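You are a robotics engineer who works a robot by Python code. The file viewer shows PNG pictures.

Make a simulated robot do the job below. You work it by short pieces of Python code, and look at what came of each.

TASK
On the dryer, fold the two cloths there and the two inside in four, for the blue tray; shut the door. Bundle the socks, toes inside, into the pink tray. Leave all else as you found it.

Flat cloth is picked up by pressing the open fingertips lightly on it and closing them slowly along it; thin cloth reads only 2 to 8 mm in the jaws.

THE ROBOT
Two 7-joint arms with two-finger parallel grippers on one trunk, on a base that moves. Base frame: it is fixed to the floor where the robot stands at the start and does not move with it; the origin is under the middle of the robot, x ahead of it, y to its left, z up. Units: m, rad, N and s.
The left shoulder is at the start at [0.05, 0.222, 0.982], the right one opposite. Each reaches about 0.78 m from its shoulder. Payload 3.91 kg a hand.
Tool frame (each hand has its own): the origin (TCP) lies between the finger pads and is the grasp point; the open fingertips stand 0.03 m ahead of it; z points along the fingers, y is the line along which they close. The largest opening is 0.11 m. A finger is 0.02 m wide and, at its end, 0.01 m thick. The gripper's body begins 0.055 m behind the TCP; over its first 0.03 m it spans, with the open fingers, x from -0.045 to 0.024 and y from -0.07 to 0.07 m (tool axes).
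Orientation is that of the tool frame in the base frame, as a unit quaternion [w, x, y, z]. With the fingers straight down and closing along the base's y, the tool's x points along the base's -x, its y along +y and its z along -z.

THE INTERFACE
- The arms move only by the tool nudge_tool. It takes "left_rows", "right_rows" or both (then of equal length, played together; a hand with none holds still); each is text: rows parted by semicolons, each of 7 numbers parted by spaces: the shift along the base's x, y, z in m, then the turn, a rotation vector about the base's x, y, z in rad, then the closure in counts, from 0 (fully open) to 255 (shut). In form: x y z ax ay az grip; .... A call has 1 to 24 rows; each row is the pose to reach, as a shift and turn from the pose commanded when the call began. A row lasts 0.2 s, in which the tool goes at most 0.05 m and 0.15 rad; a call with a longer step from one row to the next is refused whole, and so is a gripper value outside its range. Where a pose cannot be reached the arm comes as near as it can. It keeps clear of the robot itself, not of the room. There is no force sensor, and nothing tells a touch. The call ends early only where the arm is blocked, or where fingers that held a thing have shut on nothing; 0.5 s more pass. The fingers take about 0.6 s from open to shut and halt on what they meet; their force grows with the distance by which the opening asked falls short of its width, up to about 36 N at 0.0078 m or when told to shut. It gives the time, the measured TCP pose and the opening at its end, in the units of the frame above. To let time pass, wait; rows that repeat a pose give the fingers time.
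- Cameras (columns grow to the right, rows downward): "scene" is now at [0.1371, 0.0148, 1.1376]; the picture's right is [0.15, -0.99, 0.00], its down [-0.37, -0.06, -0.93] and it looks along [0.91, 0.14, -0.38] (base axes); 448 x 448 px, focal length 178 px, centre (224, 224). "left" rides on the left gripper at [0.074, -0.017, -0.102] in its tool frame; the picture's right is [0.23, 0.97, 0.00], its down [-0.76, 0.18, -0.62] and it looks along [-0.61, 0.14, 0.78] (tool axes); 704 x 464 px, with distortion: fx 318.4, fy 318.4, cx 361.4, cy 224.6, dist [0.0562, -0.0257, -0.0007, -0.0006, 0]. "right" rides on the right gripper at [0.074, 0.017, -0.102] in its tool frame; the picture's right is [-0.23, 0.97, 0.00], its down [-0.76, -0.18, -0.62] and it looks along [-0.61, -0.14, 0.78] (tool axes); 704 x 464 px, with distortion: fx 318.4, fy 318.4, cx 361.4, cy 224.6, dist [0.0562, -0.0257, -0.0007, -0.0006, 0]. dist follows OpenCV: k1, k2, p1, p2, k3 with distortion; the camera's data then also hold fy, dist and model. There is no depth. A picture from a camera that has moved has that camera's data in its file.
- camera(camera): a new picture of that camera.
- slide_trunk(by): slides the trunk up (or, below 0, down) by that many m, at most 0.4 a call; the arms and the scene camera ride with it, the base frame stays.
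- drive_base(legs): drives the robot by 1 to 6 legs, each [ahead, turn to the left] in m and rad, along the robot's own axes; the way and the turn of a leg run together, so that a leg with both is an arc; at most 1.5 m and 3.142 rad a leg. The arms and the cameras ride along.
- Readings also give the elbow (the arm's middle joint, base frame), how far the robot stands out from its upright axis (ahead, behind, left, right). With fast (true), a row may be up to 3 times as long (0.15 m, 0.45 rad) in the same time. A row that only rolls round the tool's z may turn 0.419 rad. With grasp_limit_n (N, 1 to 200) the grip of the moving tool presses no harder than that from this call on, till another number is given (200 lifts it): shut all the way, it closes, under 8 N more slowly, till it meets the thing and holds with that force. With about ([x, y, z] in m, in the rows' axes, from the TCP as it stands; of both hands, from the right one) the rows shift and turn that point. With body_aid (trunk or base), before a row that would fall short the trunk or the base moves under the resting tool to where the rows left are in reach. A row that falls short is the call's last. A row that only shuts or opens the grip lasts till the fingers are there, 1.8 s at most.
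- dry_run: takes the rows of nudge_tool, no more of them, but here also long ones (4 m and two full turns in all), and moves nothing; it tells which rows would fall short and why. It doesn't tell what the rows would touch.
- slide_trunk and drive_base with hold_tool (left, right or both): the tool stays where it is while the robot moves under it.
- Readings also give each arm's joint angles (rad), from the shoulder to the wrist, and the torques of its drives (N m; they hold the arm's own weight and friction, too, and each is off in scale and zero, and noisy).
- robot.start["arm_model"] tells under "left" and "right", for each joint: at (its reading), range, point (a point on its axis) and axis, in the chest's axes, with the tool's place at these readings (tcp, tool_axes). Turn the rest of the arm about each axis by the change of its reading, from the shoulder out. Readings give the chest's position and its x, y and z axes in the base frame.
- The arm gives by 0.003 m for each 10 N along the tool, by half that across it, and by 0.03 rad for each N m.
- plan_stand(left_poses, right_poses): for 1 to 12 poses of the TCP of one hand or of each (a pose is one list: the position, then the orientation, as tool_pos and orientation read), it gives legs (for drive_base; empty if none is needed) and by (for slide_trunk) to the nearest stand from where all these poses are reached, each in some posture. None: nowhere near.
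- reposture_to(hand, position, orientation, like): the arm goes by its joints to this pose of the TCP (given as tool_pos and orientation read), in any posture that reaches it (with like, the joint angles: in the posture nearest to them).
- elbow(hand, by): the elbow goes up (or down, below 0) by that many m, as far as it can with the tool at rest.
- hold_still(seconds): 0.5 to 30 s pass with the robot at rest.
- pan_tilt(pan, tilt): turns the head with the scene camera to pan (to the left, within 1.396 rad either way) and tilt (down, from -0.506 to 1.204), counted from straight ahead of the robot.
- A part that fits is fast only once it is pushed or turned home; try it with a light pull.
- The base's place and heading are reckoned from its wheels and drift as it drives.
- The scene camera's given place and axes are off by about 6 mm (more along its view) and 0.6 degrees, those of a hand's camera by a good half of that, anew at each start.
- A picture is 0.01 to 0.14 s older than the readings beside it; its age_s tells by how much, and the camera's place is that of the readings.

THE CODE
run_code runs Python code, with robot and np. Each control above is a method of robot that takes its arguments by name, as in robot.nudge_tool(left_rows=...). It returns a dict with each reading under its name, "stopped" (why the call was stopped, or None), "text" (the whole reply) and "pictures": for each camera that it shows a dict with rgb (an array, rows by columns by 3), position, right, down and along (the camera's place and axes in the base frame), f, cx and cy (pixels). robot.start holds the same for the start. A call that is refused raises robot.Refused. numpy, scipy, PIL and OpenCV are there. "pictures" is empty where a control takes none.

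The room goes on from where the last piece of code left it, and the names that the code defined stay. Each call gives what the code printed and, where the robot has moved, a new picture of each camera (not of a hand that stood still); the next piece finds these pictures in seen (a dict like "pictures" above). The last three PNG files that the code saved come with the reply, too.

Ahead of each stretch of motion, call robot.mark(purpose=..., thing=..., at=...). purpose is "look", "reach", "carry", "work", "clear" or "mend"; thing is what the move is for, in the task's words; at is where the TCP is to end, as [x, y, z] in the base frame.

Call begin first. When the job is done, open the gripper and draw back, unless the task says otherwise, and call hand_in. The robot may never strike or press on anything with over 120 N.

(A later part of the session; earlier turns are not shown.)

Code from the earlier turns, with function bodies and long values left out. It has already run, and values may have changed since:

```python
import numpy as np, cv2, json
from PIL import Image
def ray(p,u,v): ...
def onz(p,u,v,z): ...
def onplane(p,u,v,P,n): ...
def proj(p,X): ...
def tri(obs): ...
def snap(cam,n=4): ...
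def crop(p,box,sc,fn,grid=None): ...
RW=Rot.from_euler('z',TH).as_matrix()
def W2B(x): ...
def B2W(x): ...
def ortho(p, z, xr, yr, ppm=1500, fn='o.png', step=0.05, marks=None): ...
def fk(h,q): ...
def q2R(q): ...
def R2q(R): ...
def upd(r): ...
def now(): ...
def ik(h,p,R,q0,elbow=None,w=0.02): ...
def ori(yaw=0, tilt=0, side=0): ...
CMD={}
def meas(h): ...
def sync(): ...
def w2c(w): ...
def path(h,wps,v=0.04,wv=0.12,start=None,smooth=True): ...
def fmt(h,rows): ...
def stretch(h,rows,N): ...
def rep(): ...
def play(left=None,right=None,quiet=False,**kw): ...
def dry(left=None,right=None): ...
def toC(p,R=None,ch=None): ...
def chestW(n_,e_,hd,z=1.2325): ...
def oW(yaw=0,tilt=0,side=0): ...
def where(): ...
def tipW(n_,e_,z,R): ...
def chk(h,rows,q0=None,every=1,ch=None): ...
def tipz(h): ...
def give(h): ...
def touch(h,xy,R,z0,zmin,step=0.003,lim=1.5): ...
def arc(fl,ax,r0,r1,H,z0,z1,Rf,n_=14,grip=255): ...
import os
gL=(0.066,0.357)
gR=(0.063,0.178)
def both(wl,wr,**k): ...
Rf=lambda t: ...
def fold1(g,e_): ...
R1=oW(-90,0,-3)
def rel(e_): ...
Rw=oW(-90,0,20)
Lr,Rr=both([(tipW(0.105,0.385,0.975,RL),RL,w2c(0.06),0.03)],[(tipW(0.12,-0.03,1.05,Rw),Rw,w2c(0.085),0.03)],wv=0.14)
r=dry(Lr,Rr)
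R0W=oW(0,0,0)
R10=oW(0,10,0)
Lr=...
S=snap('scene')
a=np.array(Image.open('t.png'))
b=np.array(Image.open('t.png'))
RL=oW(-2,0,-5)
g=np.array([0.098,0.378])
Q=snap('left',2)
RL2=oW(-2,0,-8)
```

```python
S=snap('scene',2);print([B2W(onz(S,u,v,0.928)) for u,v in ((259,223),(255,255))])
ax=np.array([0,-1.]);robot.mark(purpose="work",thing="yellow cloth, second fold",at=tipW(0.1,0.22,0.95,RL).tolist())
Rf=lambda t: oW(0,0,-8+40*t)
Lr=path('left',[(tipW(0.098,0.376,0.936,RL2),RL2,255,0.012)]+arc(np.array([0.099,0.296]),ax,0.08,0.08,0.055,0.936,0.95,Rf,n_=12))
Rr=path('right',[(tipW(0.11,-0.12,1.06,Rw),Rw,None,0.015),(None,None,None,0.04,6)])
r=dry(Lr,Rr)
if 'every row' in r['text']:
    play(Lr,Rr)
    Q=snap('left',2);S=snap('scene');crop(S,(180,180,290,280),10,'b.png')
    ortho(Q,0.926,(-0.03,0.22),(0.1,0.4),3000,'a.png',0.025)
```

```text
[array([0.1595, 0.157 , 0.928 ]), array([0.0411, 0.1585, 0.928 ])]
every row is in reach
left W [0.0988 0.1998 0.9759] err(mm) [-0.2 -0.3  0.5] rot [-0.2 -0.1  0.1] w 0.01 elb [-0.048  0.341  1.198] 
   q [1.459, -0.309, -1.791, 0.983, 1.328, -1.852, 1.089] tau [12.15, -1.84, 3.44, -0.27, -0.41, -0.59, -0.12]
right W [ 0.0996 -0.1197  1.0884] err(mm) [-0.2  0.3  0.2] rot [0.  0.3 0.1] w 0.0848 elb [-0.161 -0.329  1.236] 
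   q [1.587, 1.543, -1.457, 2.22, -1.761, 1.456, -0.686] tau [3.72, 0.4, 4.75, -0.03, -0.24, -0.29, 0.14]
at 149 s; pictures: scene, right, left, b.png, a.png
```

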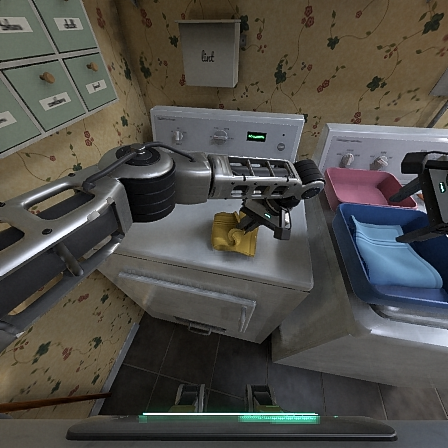

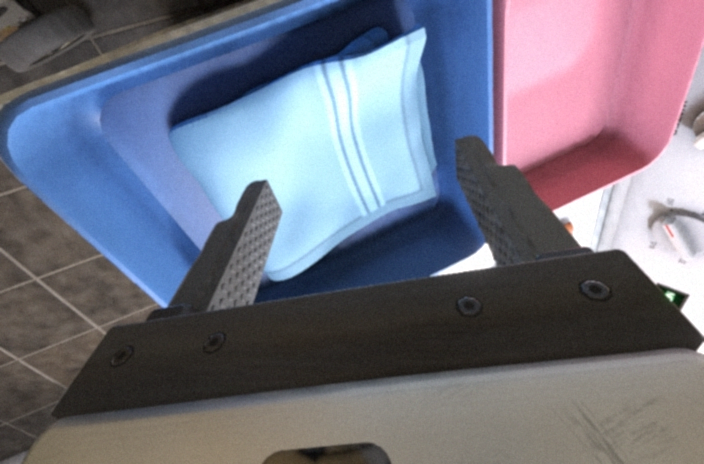

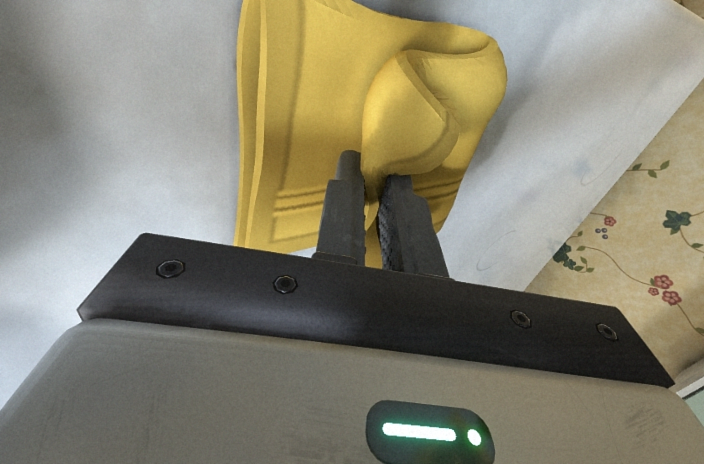

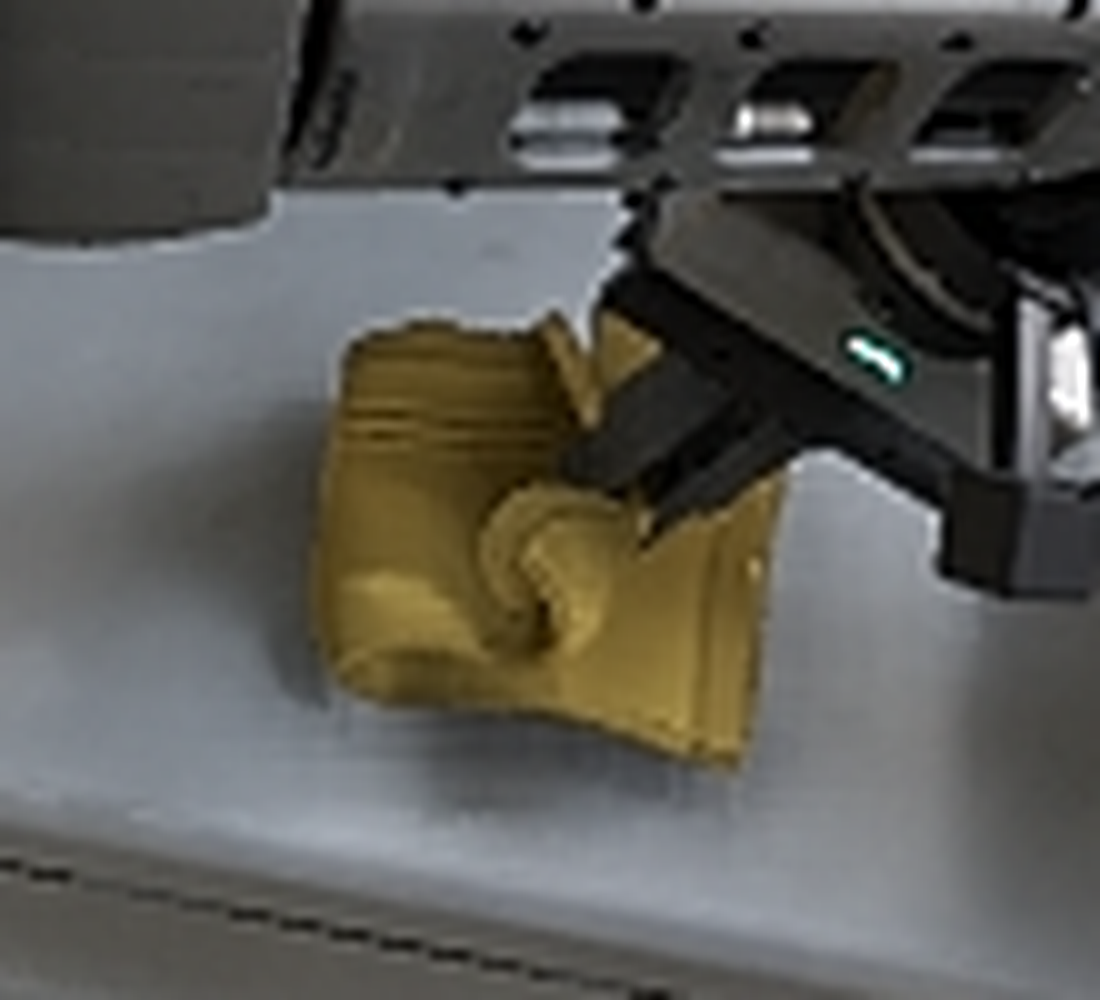

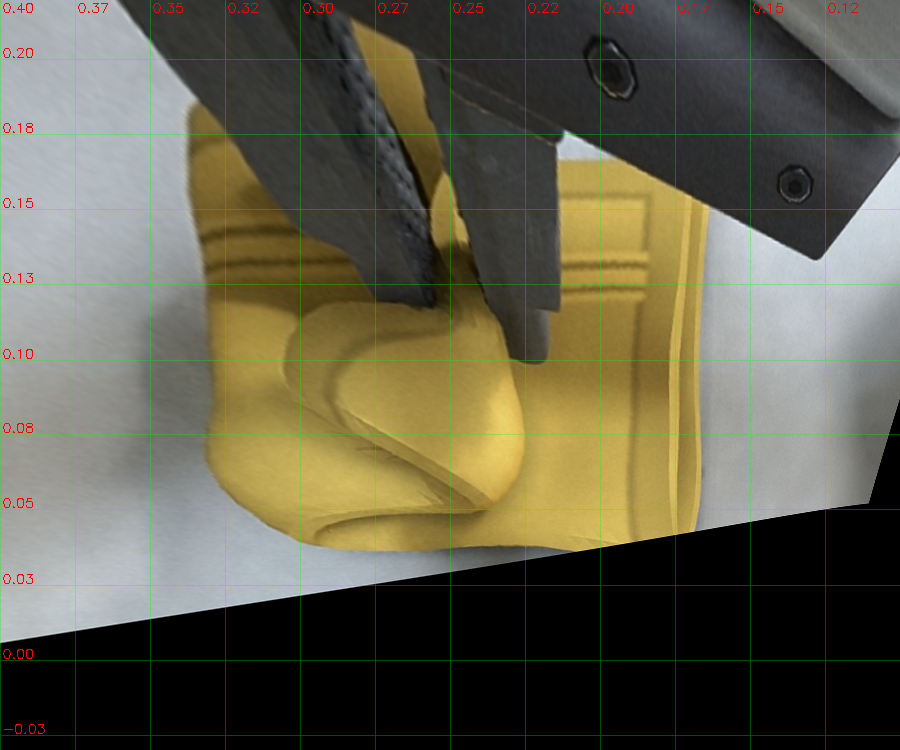

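```python
Ra=oW(0,0,28);Rb=oW(0,0,-3)
robot.mark(purpose="work",thing="yellow cloth, stroke the hem flat",at=tipW(0.1,0.13,0.945,Rb).tolist())
Lr=path('left',[(tipW(0.099,0.210,0.948,Ra),Ra,255,0.01),(tipW(0.099,0.212,0.951,oW(0,0,12)),oW(0,0,12),w2c(0.04),0.02,3),(tipW(0.099,0.195,0.944,Rb),Rb,w2c(0.04),0.012),(tipW(0.099,0.13,0.944,Rb),Rb,w2c(0.04),0.014),(tipW(0.1,0.125,0.985,Rb),Rb,w2c(0.04),0.02)])
play(left=Lr)
Q=snap('left',2);S=snap('scene');crop(S,(180,180,290,280),10,'b.png')
ortho(Q,0.935,(-0.03,0.22),(0.1,0.4),3000,'a.png',0.025)
```

```text
left W [0.1002 0.1269 1.0149] err(mm) [ 0.2  0.3 -0.1] rot [ 0.  -0.2 -0.1] w 0.0402 elb [-0.044  0.387  1.198] 
   q [1.447, -0.152, -1.501, 1.18, 1.445, -1.559, 1.117] tau [13.79, -1.68, 5.86, 0.99, -0.09, -0.13, -0.11]
right W [ 0.0995 -0.1199  1.0883] err(mm) [-0.2  0.1  0.1] rot [0.  0.3 0.1] w 0.0848 elb [-0.161 -0.329  1.235] 
   q [1.588, 1.543, -1.456, 2.218, -1.758, 1.459, -0.686] tau [3.96, 0.54, 4.7, -0.05, -0.23, -0.29, 0.15]
at 153 s; pictures: scene, left, b.png, a.png
```

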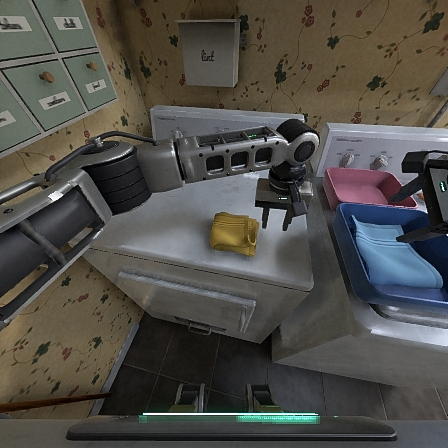

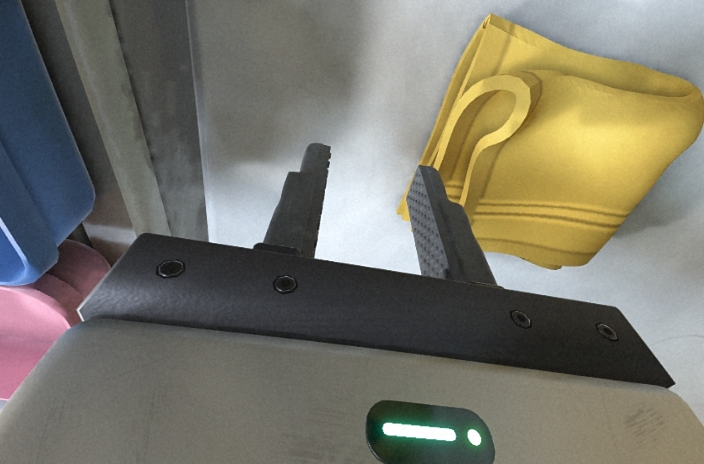

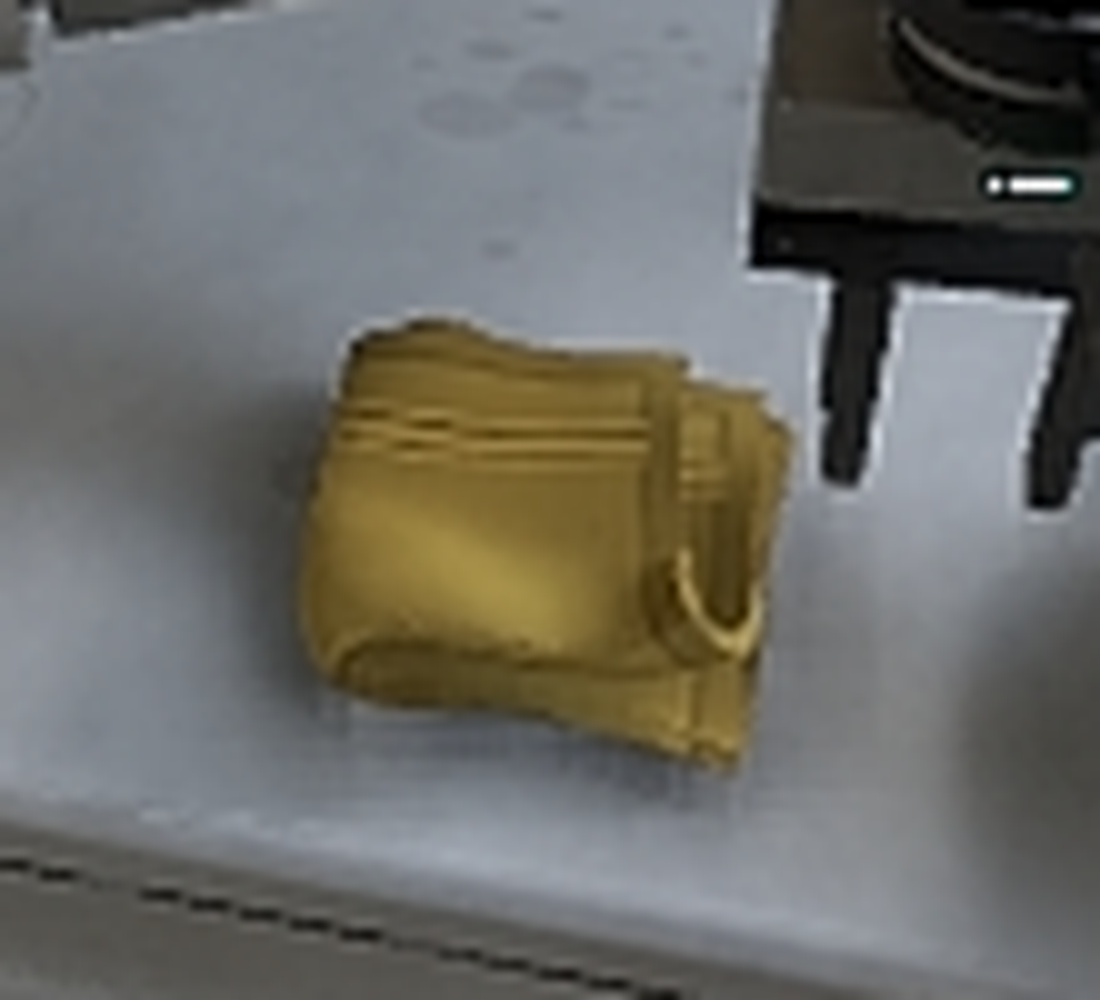

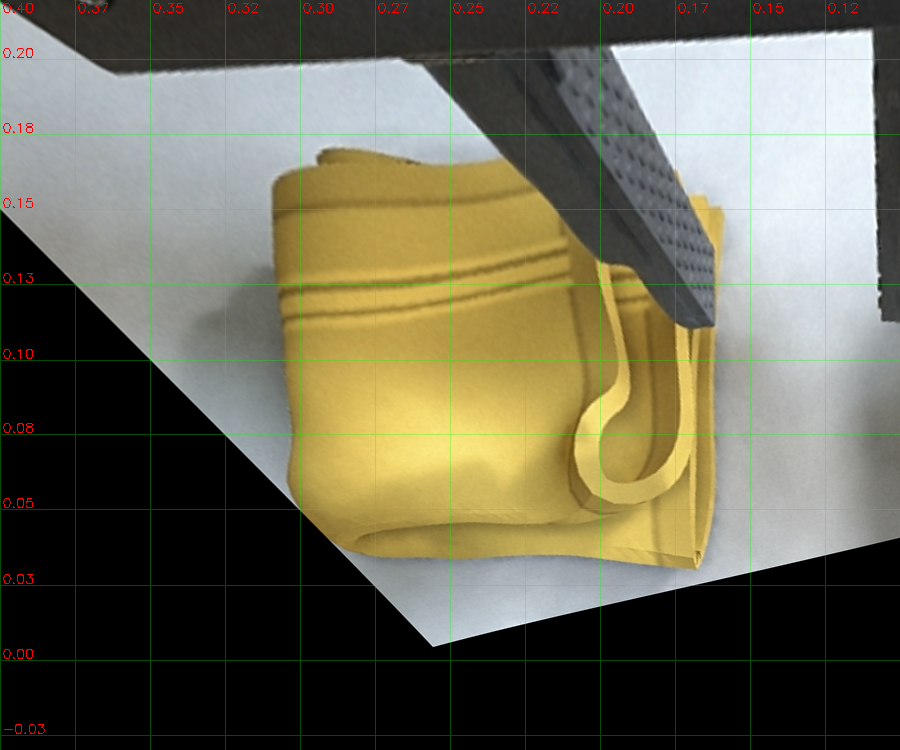

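```python
def upper(n_,e_,z,th,w,yaw=-90):
    R=oW(yaw,0,th);return (W2B([n_,e_,z])-R[:,1]*w/2-0.03*R[:,2],R,w2c(w))
ey=0.232
robot.mark(purpose="reach",thing="folded yellow cloth",at=upper(0.074,ey,0.936,30,0.11)[0].tolist())
Rl=oW(0,15,0)
Lr=path('left',[(tipW(0.10,0.30,1.0,Rl),Rl,0,0.04),(tipW(0.11,0.50,0.99,Rl),Rl,0,0.04),(None,None,None,0.04,5)])
Rr=path('right',[upper(0.10,0.0,1.08,28,0.10)+(0.025,),upper(0.078,0.17,1.03,30,0.11)+(0.035,),upper(0.074,ey,0.985,30,0.11)+(0.025,)])
nxt=path('right',[upper(0.074,ey,0.936,30,0.11)+(0.012,),upper(0.005,ey,0.935,40,0.09)+(0.012,),upper(0.005,ey,0.936,40,0.014)+(0.006,)],start=Rr[-1])
print(len(Lr),len(Rr));chk('right',Rr+nxt,every=4);dry(right=Rr+nxt);r=dry(Lr,Rr)
if 'every row' in r['text']:
    play(Lr,Rr)
    P=snap('right',2);ortho(P,0.925,(-0.06,0.22),(0.1,0.4),3000,'a.png',0.025)
```

```text
16 16
0 [ 0.09  -0.1    1.087] [ 1.59  1.52 -1.46  2.29 -1.79  1.46 -0.59] err 0.0000 0.000 elb [-0.16 -0.33  1.24]
4 [ 0.051 -0.02   1.084] [ 1.6   1.31 -1.49  2.5  -1.93  1.55 -0.17] err 0.0024 0.011 elb [-0.1  -0.3   1.24]
5 [ 0.042 -0.     1.083] [ 1.66  1.2  -1.56  2.5  -1.93  1.58 -0.07] err 0.0082 0.037 elb [-0.07 -0.28  1.24]
6 [0.037 0.028 1.074] [ 1.68  1.06 -1.63  2.5  -1.97  1.6   0.08] err 0.0071 0.031 elb [-0.04 -0.26  1.25]
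7 [0.033 0.057 1.065] [ 1.67  0.93 -1.67  2.5  -2.03  1.62  0.21] err 0.0035 0.015 elb [-0.01 -0.23  1.25]
8 [0.029 0.085 1.056] [ 1.64  0.8  -1.69  2.49 -2.08  1.66  0.32] err 0.0000 0.000 elb [ 0.01 -0.19  1.24]
12 [0.014 0.186 1.017] [ 1.53  0.36 -1.74  2.25 -2.16  1.72  0.52] err 0.0000 0.000 elb [ 0.05 -0.07  1.22]
16 [0.011 0.232 0.974] [ 1.44  0.19 -1.8   2.06 -2.25  1.68  0.55] err 0.0000 0.000 elb [ 0.05 -0.02  1.19]
20 [0.011 0.232 0.934] [ 1.38  0.18 -1.88  2.01 -2.34  1.62  0.57] err 0.0000 0.000 elb [ 0.04 -0.02  1.17]
24 [-0.029  0.232  0.931] [ 1.33  0.07 -1.96  2.08 -2.45  1.79  0.74] err 0.0000 0.000 elb [0.03 0.01 1.15]
28 [-0.04   0.232  0.936] [ 1.32  0.02 -1.98  2.1  -2.48  1.87  0.8 ] err 0.0000 0.000 elb [0.03 0.03 1.15]
32 [-0.024  0.232  0.951] [ 1.37  0.06 -1.94  2.11 -2.45  1.85  0.75] err 0.0000 0.000 elb [0.03 0.02 1.16]
33 [-0.02   0.232  0.954] [ 1.38  0.07 -1.94  2.11 -2.44  1.84  0.74] err 0.0000 0.000 elb [0.04 0.02 1.17]
right hand would fall short: row 5, 6 (row 5: joint 4 at its end (1 is at the shoulder); short by 0.052 m and 0.035 rad; another posture of the arm reaches the last pose; with body_aid the robot looks for a place from which the rows are in reach)
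right hand would fall short: row 6, 7, 8 (row 6: joint 4 at its end (1 is at the shoulder); short by 0.023 m and 0.035 rad; another posture of the arm reaches the last pose; with body_aid the robot looks for a place from which the rows are in reach)
at 153 s; pictures: scene
```

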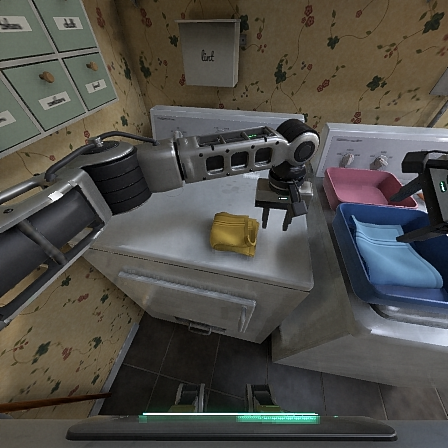

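```python
Rr=path('right',[upper(0.16,0.0,1.075,20,0.10)+(0.025,),upper(0.11,0.16,1.03,25,0.11)+(0.035,),upper(0.074,ey,0.985,30,0.11)+(0.025,)])
nxt=path('right',[upper(0.074,ey,0.936,30,0.11)+(0.012,),upper(0.005,ey,0.935,40,0.09)+(0.012,),upper(0.005,ey,0.936,40,0.014)+(0.006,)],start=Rr[-1])
dry(right=Rr+nxt);r=dry(Lr,Rr)
if 'every row' in r['text']:
    play(Lr,Rr)
    P=snap('right',2);ortho(P,0.925,(-0.06,0.22),(0.1,0.4),3000,'a.png',0.025)
```

```text
right hand would fall short: row 5, 6, 7, 8, 9, 10, 11, 12, 13, 14, 15, 16, 17, 18, 19, 20, 21, 22, 23, 24 (row 5: the arm would meet the other arm; short by 0.054 m and 0.035 rad; another posture of the arm reaches the last pose; with body_aid the robot looks for a place from which the rows are in reach)
every row is in reach
left W [0.1021 0.5001 1.0189] err(mm) [-0.2  0.1 -0.1] rot [-0.  -0.1 -0.1] w 0.1099 elb [-0.193  0.651  1.211] 
   q [1.452, 0.915, -1.515, 1.738, 1.337, -1.333, 0.637] tau [12.3, -0.18, 6.38, 0.85, -0.22, 0.09, -0.12]
right W [0.0109 0.2326 0.9834] err(mm) [-0.4  0.6 -0.1] rot [-0.1  0.1 -0.2] w 0.1083 elb [ 0.044 -0.023  1.182] 
   q [1.408, 0.199, -1.745, 2.068, -2.26, 1.74, 0.518] tau [7.08, 0.17, 4.53, 1.72, -0.48, 0.12, 0.09]
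at 156 s; pictures: scene, right, left, a.png
```

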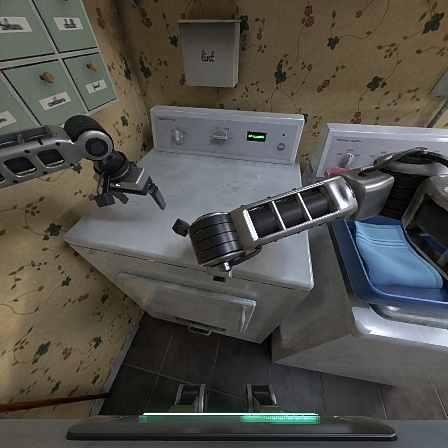

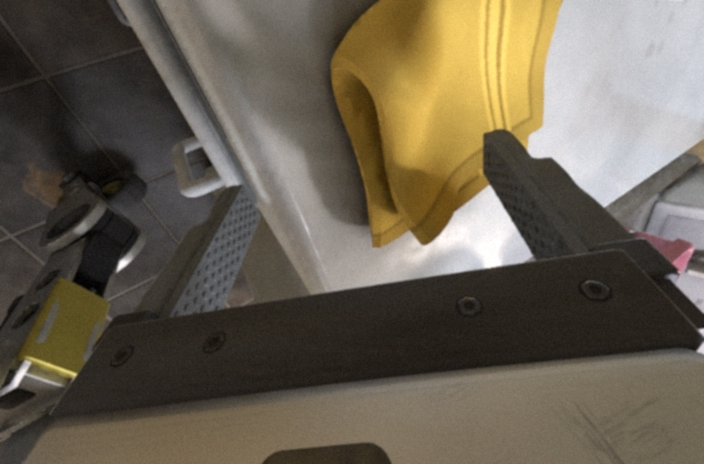

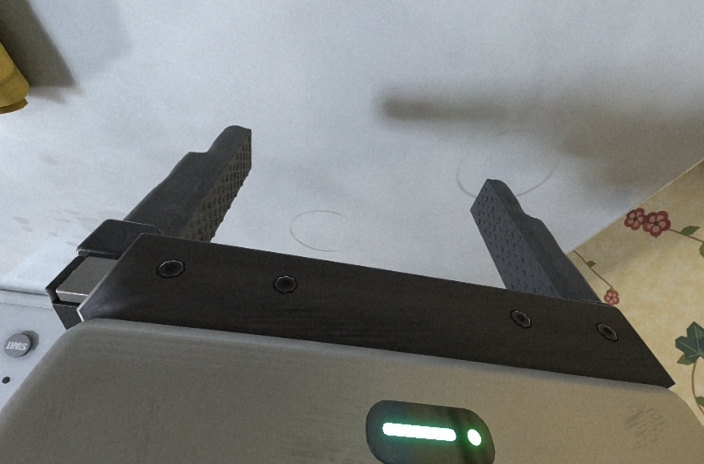

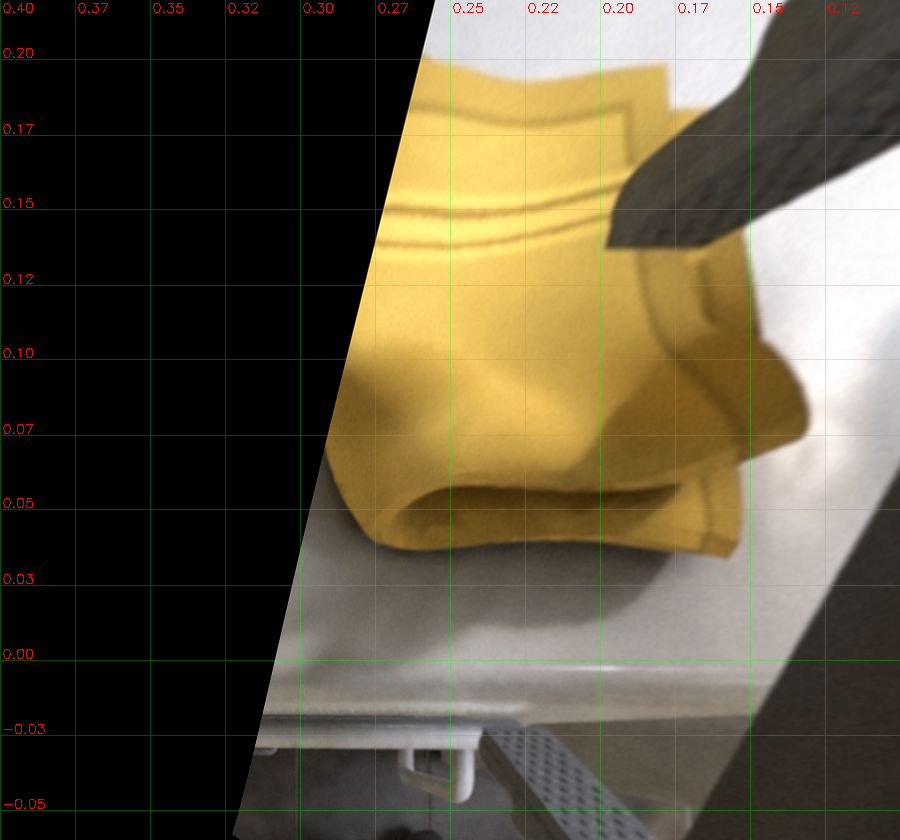

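```python
play(right=path('right',[upper(0.076,ey,0.95,29,0.11)+(0.018,),upper(0.076,ey,0.932,29,0.11)+(0.009,)]),quiet=True)
print('give',give('right'),((meas('right')[0]-CMD['right'][0])@RW*1000).round(1))
rows=path('right',[upper(0.008,ey,0.932,40,0.095)+(0.012,)])
r=dry(right=rows)
if 'every row' in r['text']:
    play(right=rows)
    P=snap('right',2);crop(P,(150,0,650,330),2.4,'a.png')
```

```text
give 1.925937899366792 [-0.6  0.1  1.9]
every row is in reach
left W [0.1019 0.5002 1.019 ] err(mm) [-0.4  0.2  0. ] rot [-0.  -0.1 -0.1] w 0.1099 elb [-0.193  0.651  1.216] 
   q [1.478, 0.916, -1.55, 1.738, 1.349, -1.316, 0.641] tau [11.75, -0.05, 6.1, 0.08, -0.3, 0.14, -0.07]
right W [-0.0468  0.2323  0.9259] err(mm) [0.9 0.3 1.5] rot [-0.2 -0.7 -0.1] w 0.0956 elb [0.028 0.043 1.163] 
   q [1.361, -0.038, -2.063, 2.084, -2.456, 1.827, 0.892] tau [5.02, -0.89, 3.31, 3.19, 0.1, -0.03, 0.22]
at 159 s; pictures: scene, right, a.png
```

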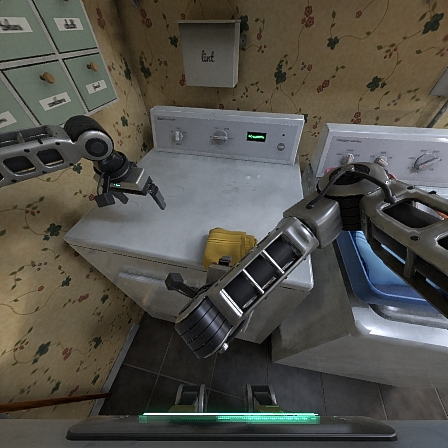

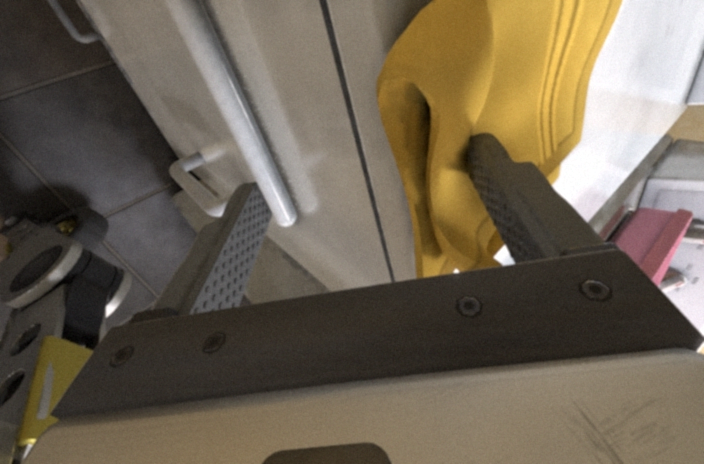

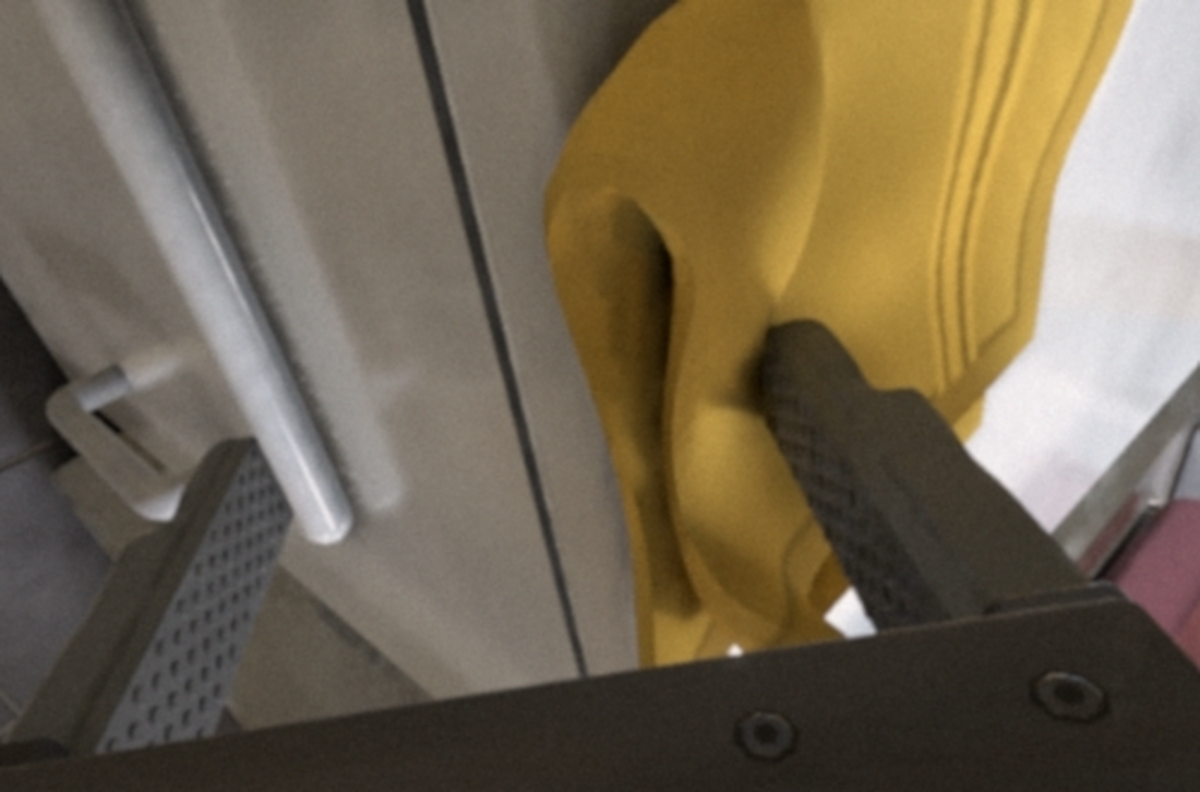

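```python
a=upper(0.004,ey,0.935,40,0.016)
play(right=path('right',[upper(0.007,ey,0.932,40,0.035)+(0.005,),a+(0.004,),(None,None,255),(None,None,255)]))
P=snap('right',2);crop(P,(150,0,650,330),2.4,'a.png')
```

```text
left W [0.1017 0.5001 1.0191] err(mm) [-0.5  0.1  0.1] rot [-0.  -0.1 -0.1] w 0.1099 elb [-0.193  0.651  1.215] 
   q [1.48, 0.916, -1.548, 1.738, 1.351, -1.318, 0.641] tau [12.08, -0.24, 6.22, 0.67, -0.23, 0.12, -0.09]
right W [-0.0218  0.2326  0.9554] err(mm) [-0.4  0.6  2.6] rot [ 0.1 -0.6 -0.3] w 0.0105 elb [0.038 0.033 1.202] 
   q [1.497, 0.003, -2.021, 2.11, -2.351, 1.759, 0.857] tau [4.66, -0.23, 3.2, 1.87, 0.35, -0.5, 0.15]
at 162 s; pictures: scene, right, a.png
```

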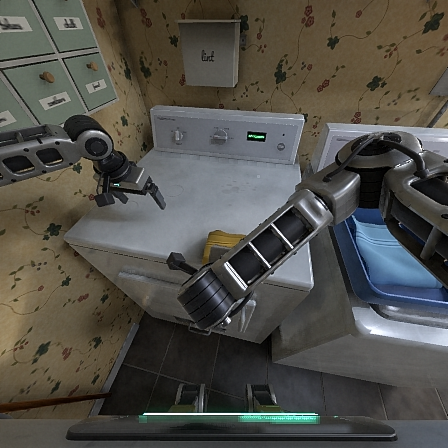

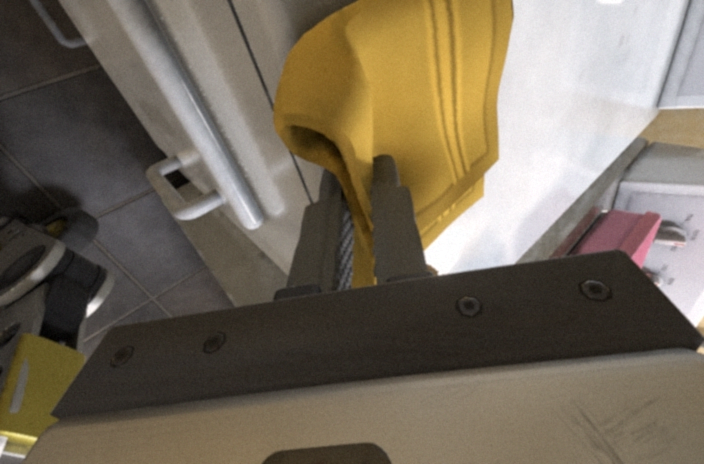

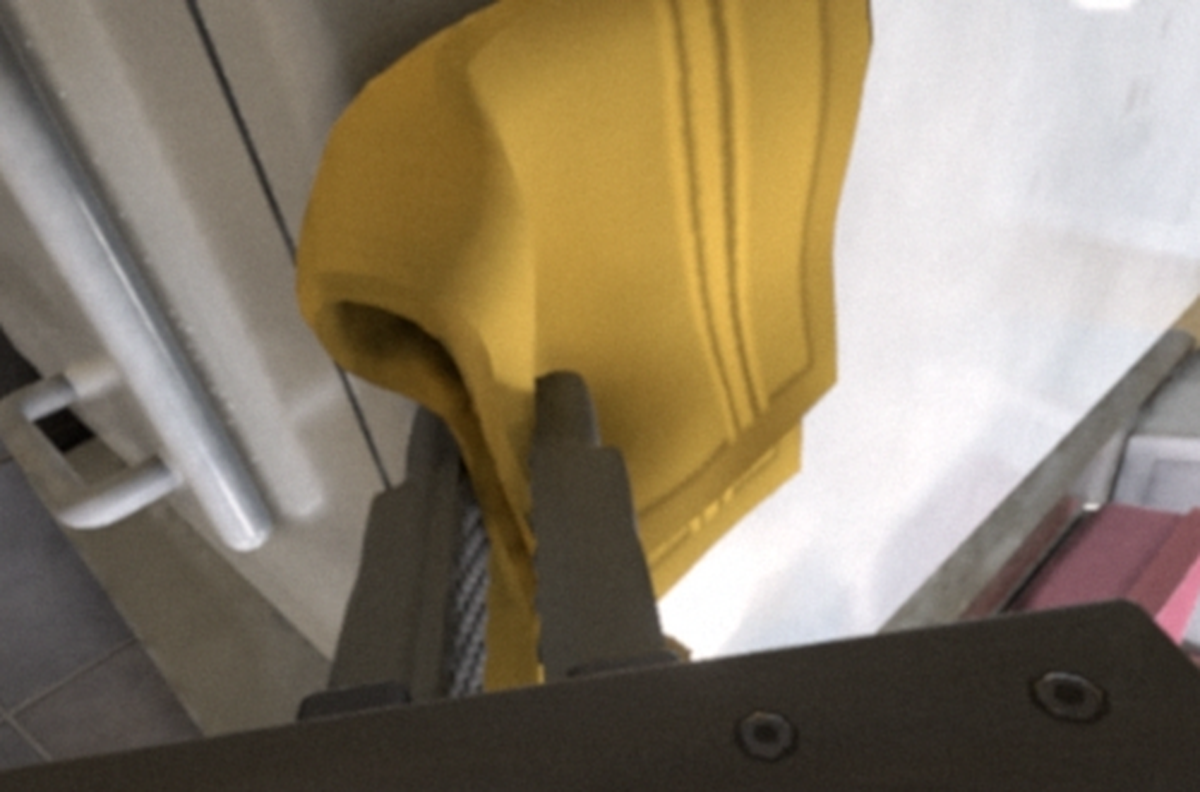

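```python
Rk=oW(-90,0,40);Rk2=oW(-87.5,0,42)
robot.mark(purpose="carry",thing="folded yellow cloth to the blue tray",at=tipW(0.12,-0.172,0.98,Rk2).tolist())
rows=path('right',[(tipW(0.005,ey,0.96,Rk),Rk,255,0.014),(tipW(0.06,0.22,1.05,Rk),Rk,255,0.03),(tipW(0.17,0.09,1.12,Rk2),Rk2,255,0.035),(tipW(0.19,-0.10,1.125,Rk2),Rk2,255,0.035),(tipW(0.17,-0.172,1.09,Rk2),Rk2,255,0.025)])
r=dry(right=rows)
if 'every row' in r['text']:
    play(right=rows)
    S=snap('scene');crop(S,(300,130,448,320),6,'b.png');P=snap('right',2);crop(P,(150,0,650,330),2.4,'a.png')
```

```text
every row is in reach
left W [0.102  0.5002 1.0191] err(mm) [-0.2  0.2  0.1] rot [-0.  -0.1 -0.1] w 0.1099 elb [-0.193  0.651  1.215] 
   q [1.48, 0.916, -1.548, 1.738, 1.351, -1.318, 0.641] tau [11.14, -0.42, 5.79, 0.2, -0.31, 0.12, -0.07]
right W [ 0.1492 -0.1727  1.1123] err(mm) [-0.7  0.1  0. ] rot [-0.2  0.1 -0.2] w 0.0097 elb [-0.213 -0.339  1.215] 
   q [1.984, 1.738, -1.866, 2.192, -2.014, 1.121, -0.864] tau [3.27, -4.12, 5.11, 0.55, -0.55, -0.7, 0.12]
at 168 s; pictures: scene, right, b.png, a.png
```

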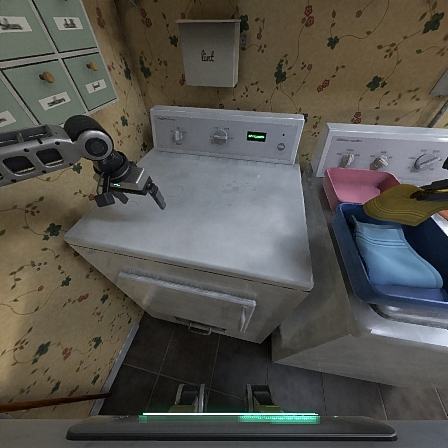

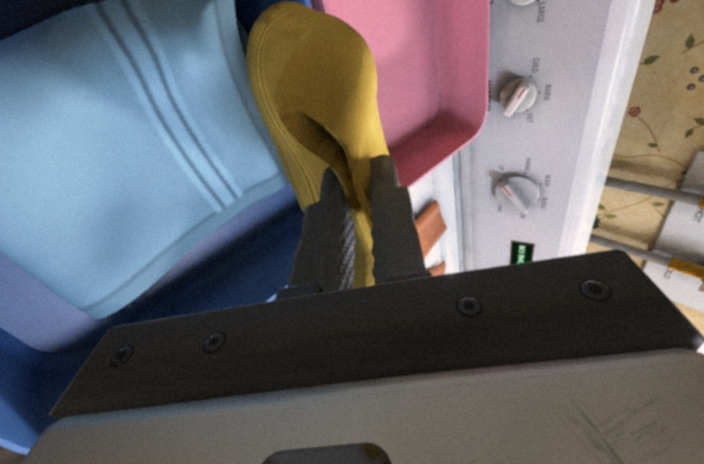

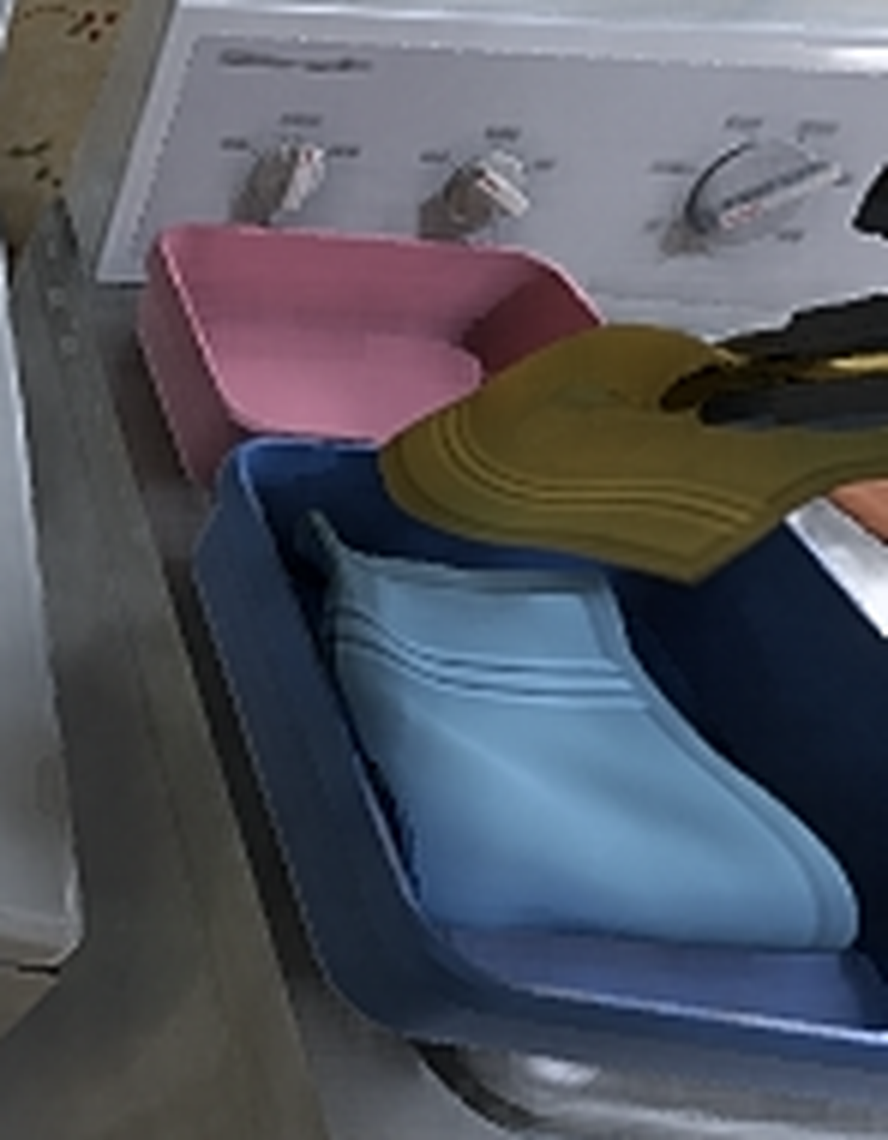

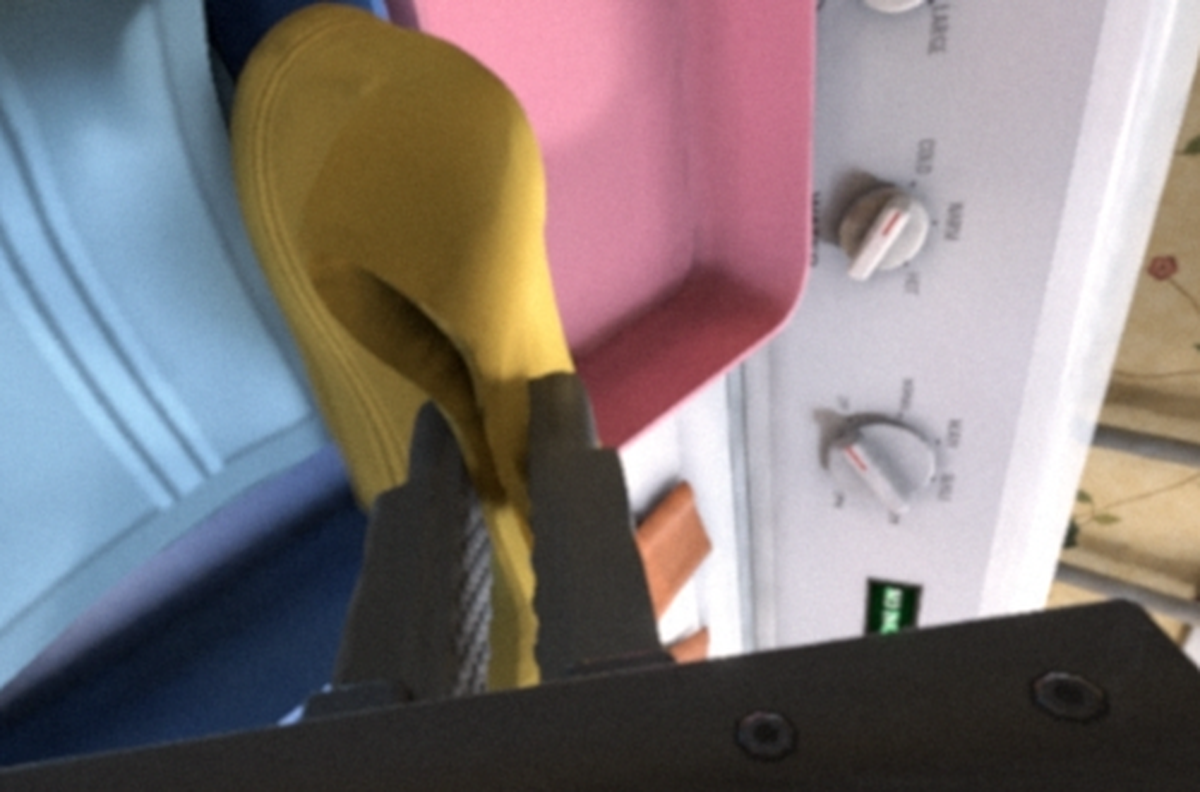

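```python
Rk3=oW(-87.5,0,44)
rows=path('right',[(tipW(0.148,-0.174,1.062,Rk2),Rk2,255,0.014),(tipW(0.138,-0.175,1.025,Rk3),Rk3,255,0.014),(tipW(0.118,-0.176,0.99,Rk3),Rk3,255,0.012),(tipW(0.114,-0.176,0.975,Rk3),Rk3,255,0.01)])
r=dry(right=rows)
if 'every row' in r['text']:
    play(right=rows)
    S=snap('scene');crop(S,(300,150,448,320),7,'b.png');P=snap('right',2);crop(P,(150,0,650,330),2.4,'a.png')
```

```text
every row is in reach
left W [0.1019 0.5002 1.0189] err(mm) [-0.4  0.2 -0.1] rot [-0.  -0.1 -0.1] w 0.1099 elb [-0.193  0.651  1.215] 
   q [1.48, 0.916, -1.548, 1.738, 1.351, -1.318, 0.641] tau [11.65, -0.1, 6.19, 0.79, -0.29, 0.07, -0.12]
right W [ 0.0923 -0.1768  0.9974] err(mm) [-0.9  0.1  0.8] rot [-0.1 -0.2  0. ] w 0.0097 elb [-0.274 -0.338  1.198] 
   q [1.831, 1.934, -2.189, 2.321, -2.499, 0.789, -0.654] tau [0.7, -2.26, 3.94, 2.83, -0.36, -0.31, 0.09]
at 171 s; pictures: scene, right, b.png, a.png
```

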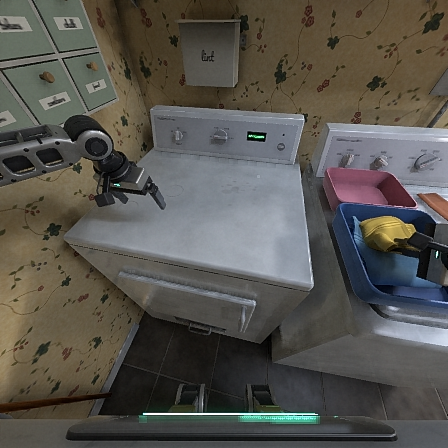

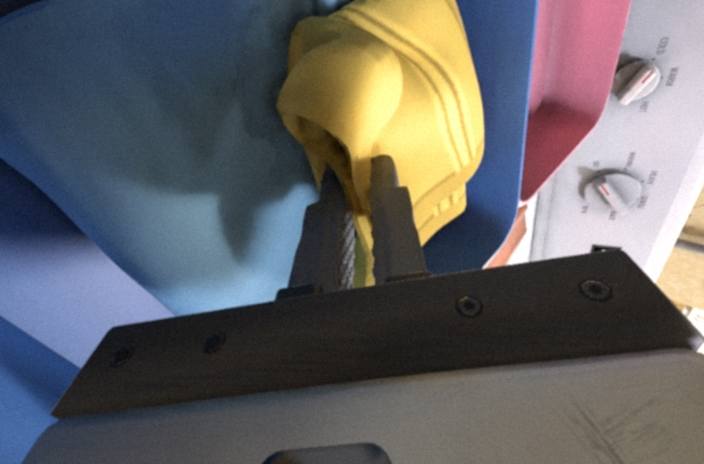

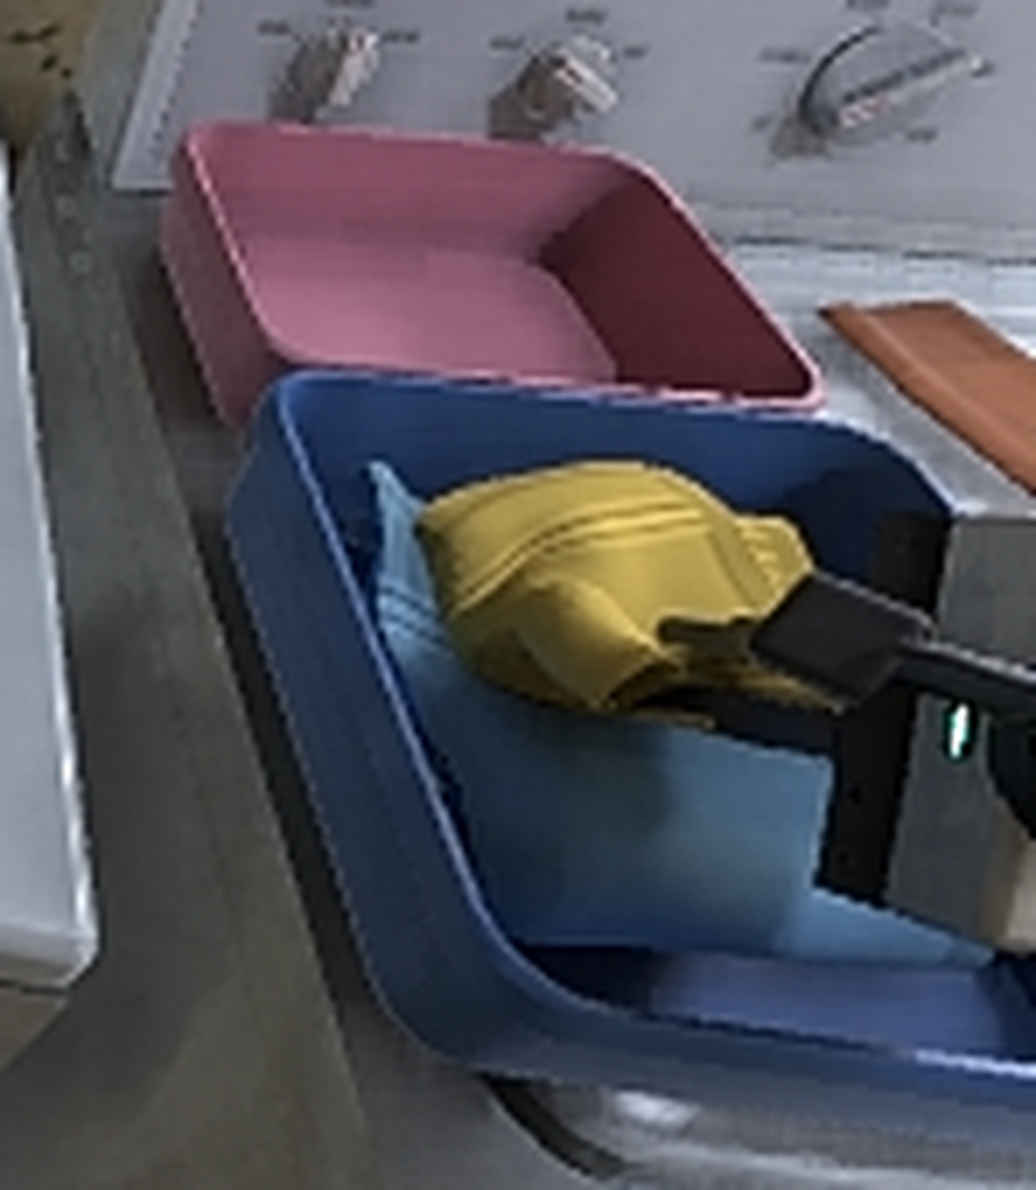

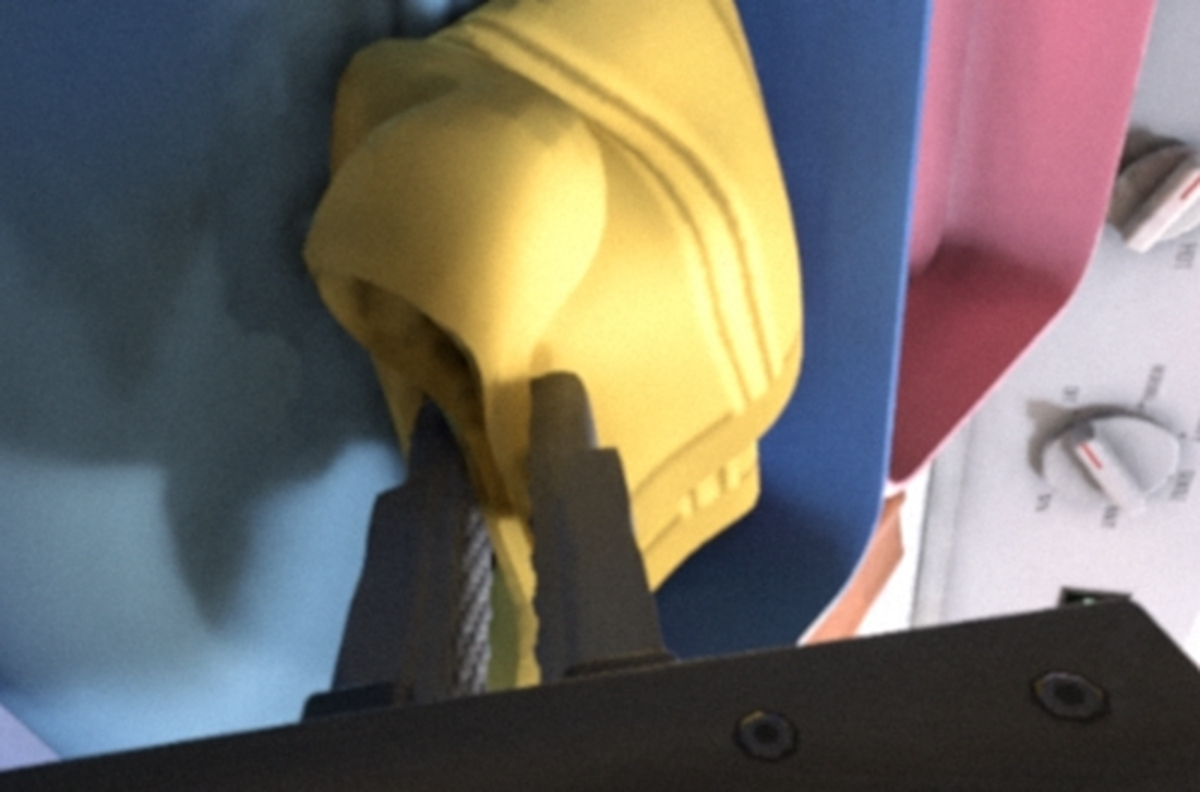

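```python
robot.mark(purpose="mend",thing="folded yellow cloth, lay it flat",at=tipW(0.10,-0.176,0.975,Rk3).tolist())
Rk4=oW(-87.5,0,55)
rows=path('right',[(tipW(0.135,-0.176,1.04,Rk3),Rk3,255,0.02),(tipW(0.18,-0.174,1.075,Rk4),Rk4,255,0.018)])
r=dry(right=rows)
if 'every row' in r['text']:
    play(right=rows)
    S=snap('scene');crop(S,(300,150,448,320),7,'b.png');P=snap('right',2);crop(P,(150,0,650,330),2.4,'a.png')
```

```text
every row is in reach
left W [0.1022 0.5002 1.0188] err(mm) [-0.1  0.2 -0.2] rot [-0.  -0.1 -0.1] w 0.1099 elb [-0.193  0.651  1.215] 
   q [1.48, 0.916, -1.548, 1.738, 1.351, -1.318, 0.641] tau [12.57, -0.1, 6.3, 0.86, -0.33, 0.08, -0.12]
right W [ 0.1552 -0.1746  1.0917] err(mm) [-0.2  0.5 -0.5] rot [ 0.   0.1 -0. ] w 0.0097 elb [-0.241 -0.341  1.206] 
   q [1.904, 1.829, -1.974, 2.26, -2.375, 0.829, -0.681] tau [2.83, -2.2, 4.93, 1.64, -0.62, -0.89, 0.18]
at 175 s; pictures: scene, right, b.png, a.png
```

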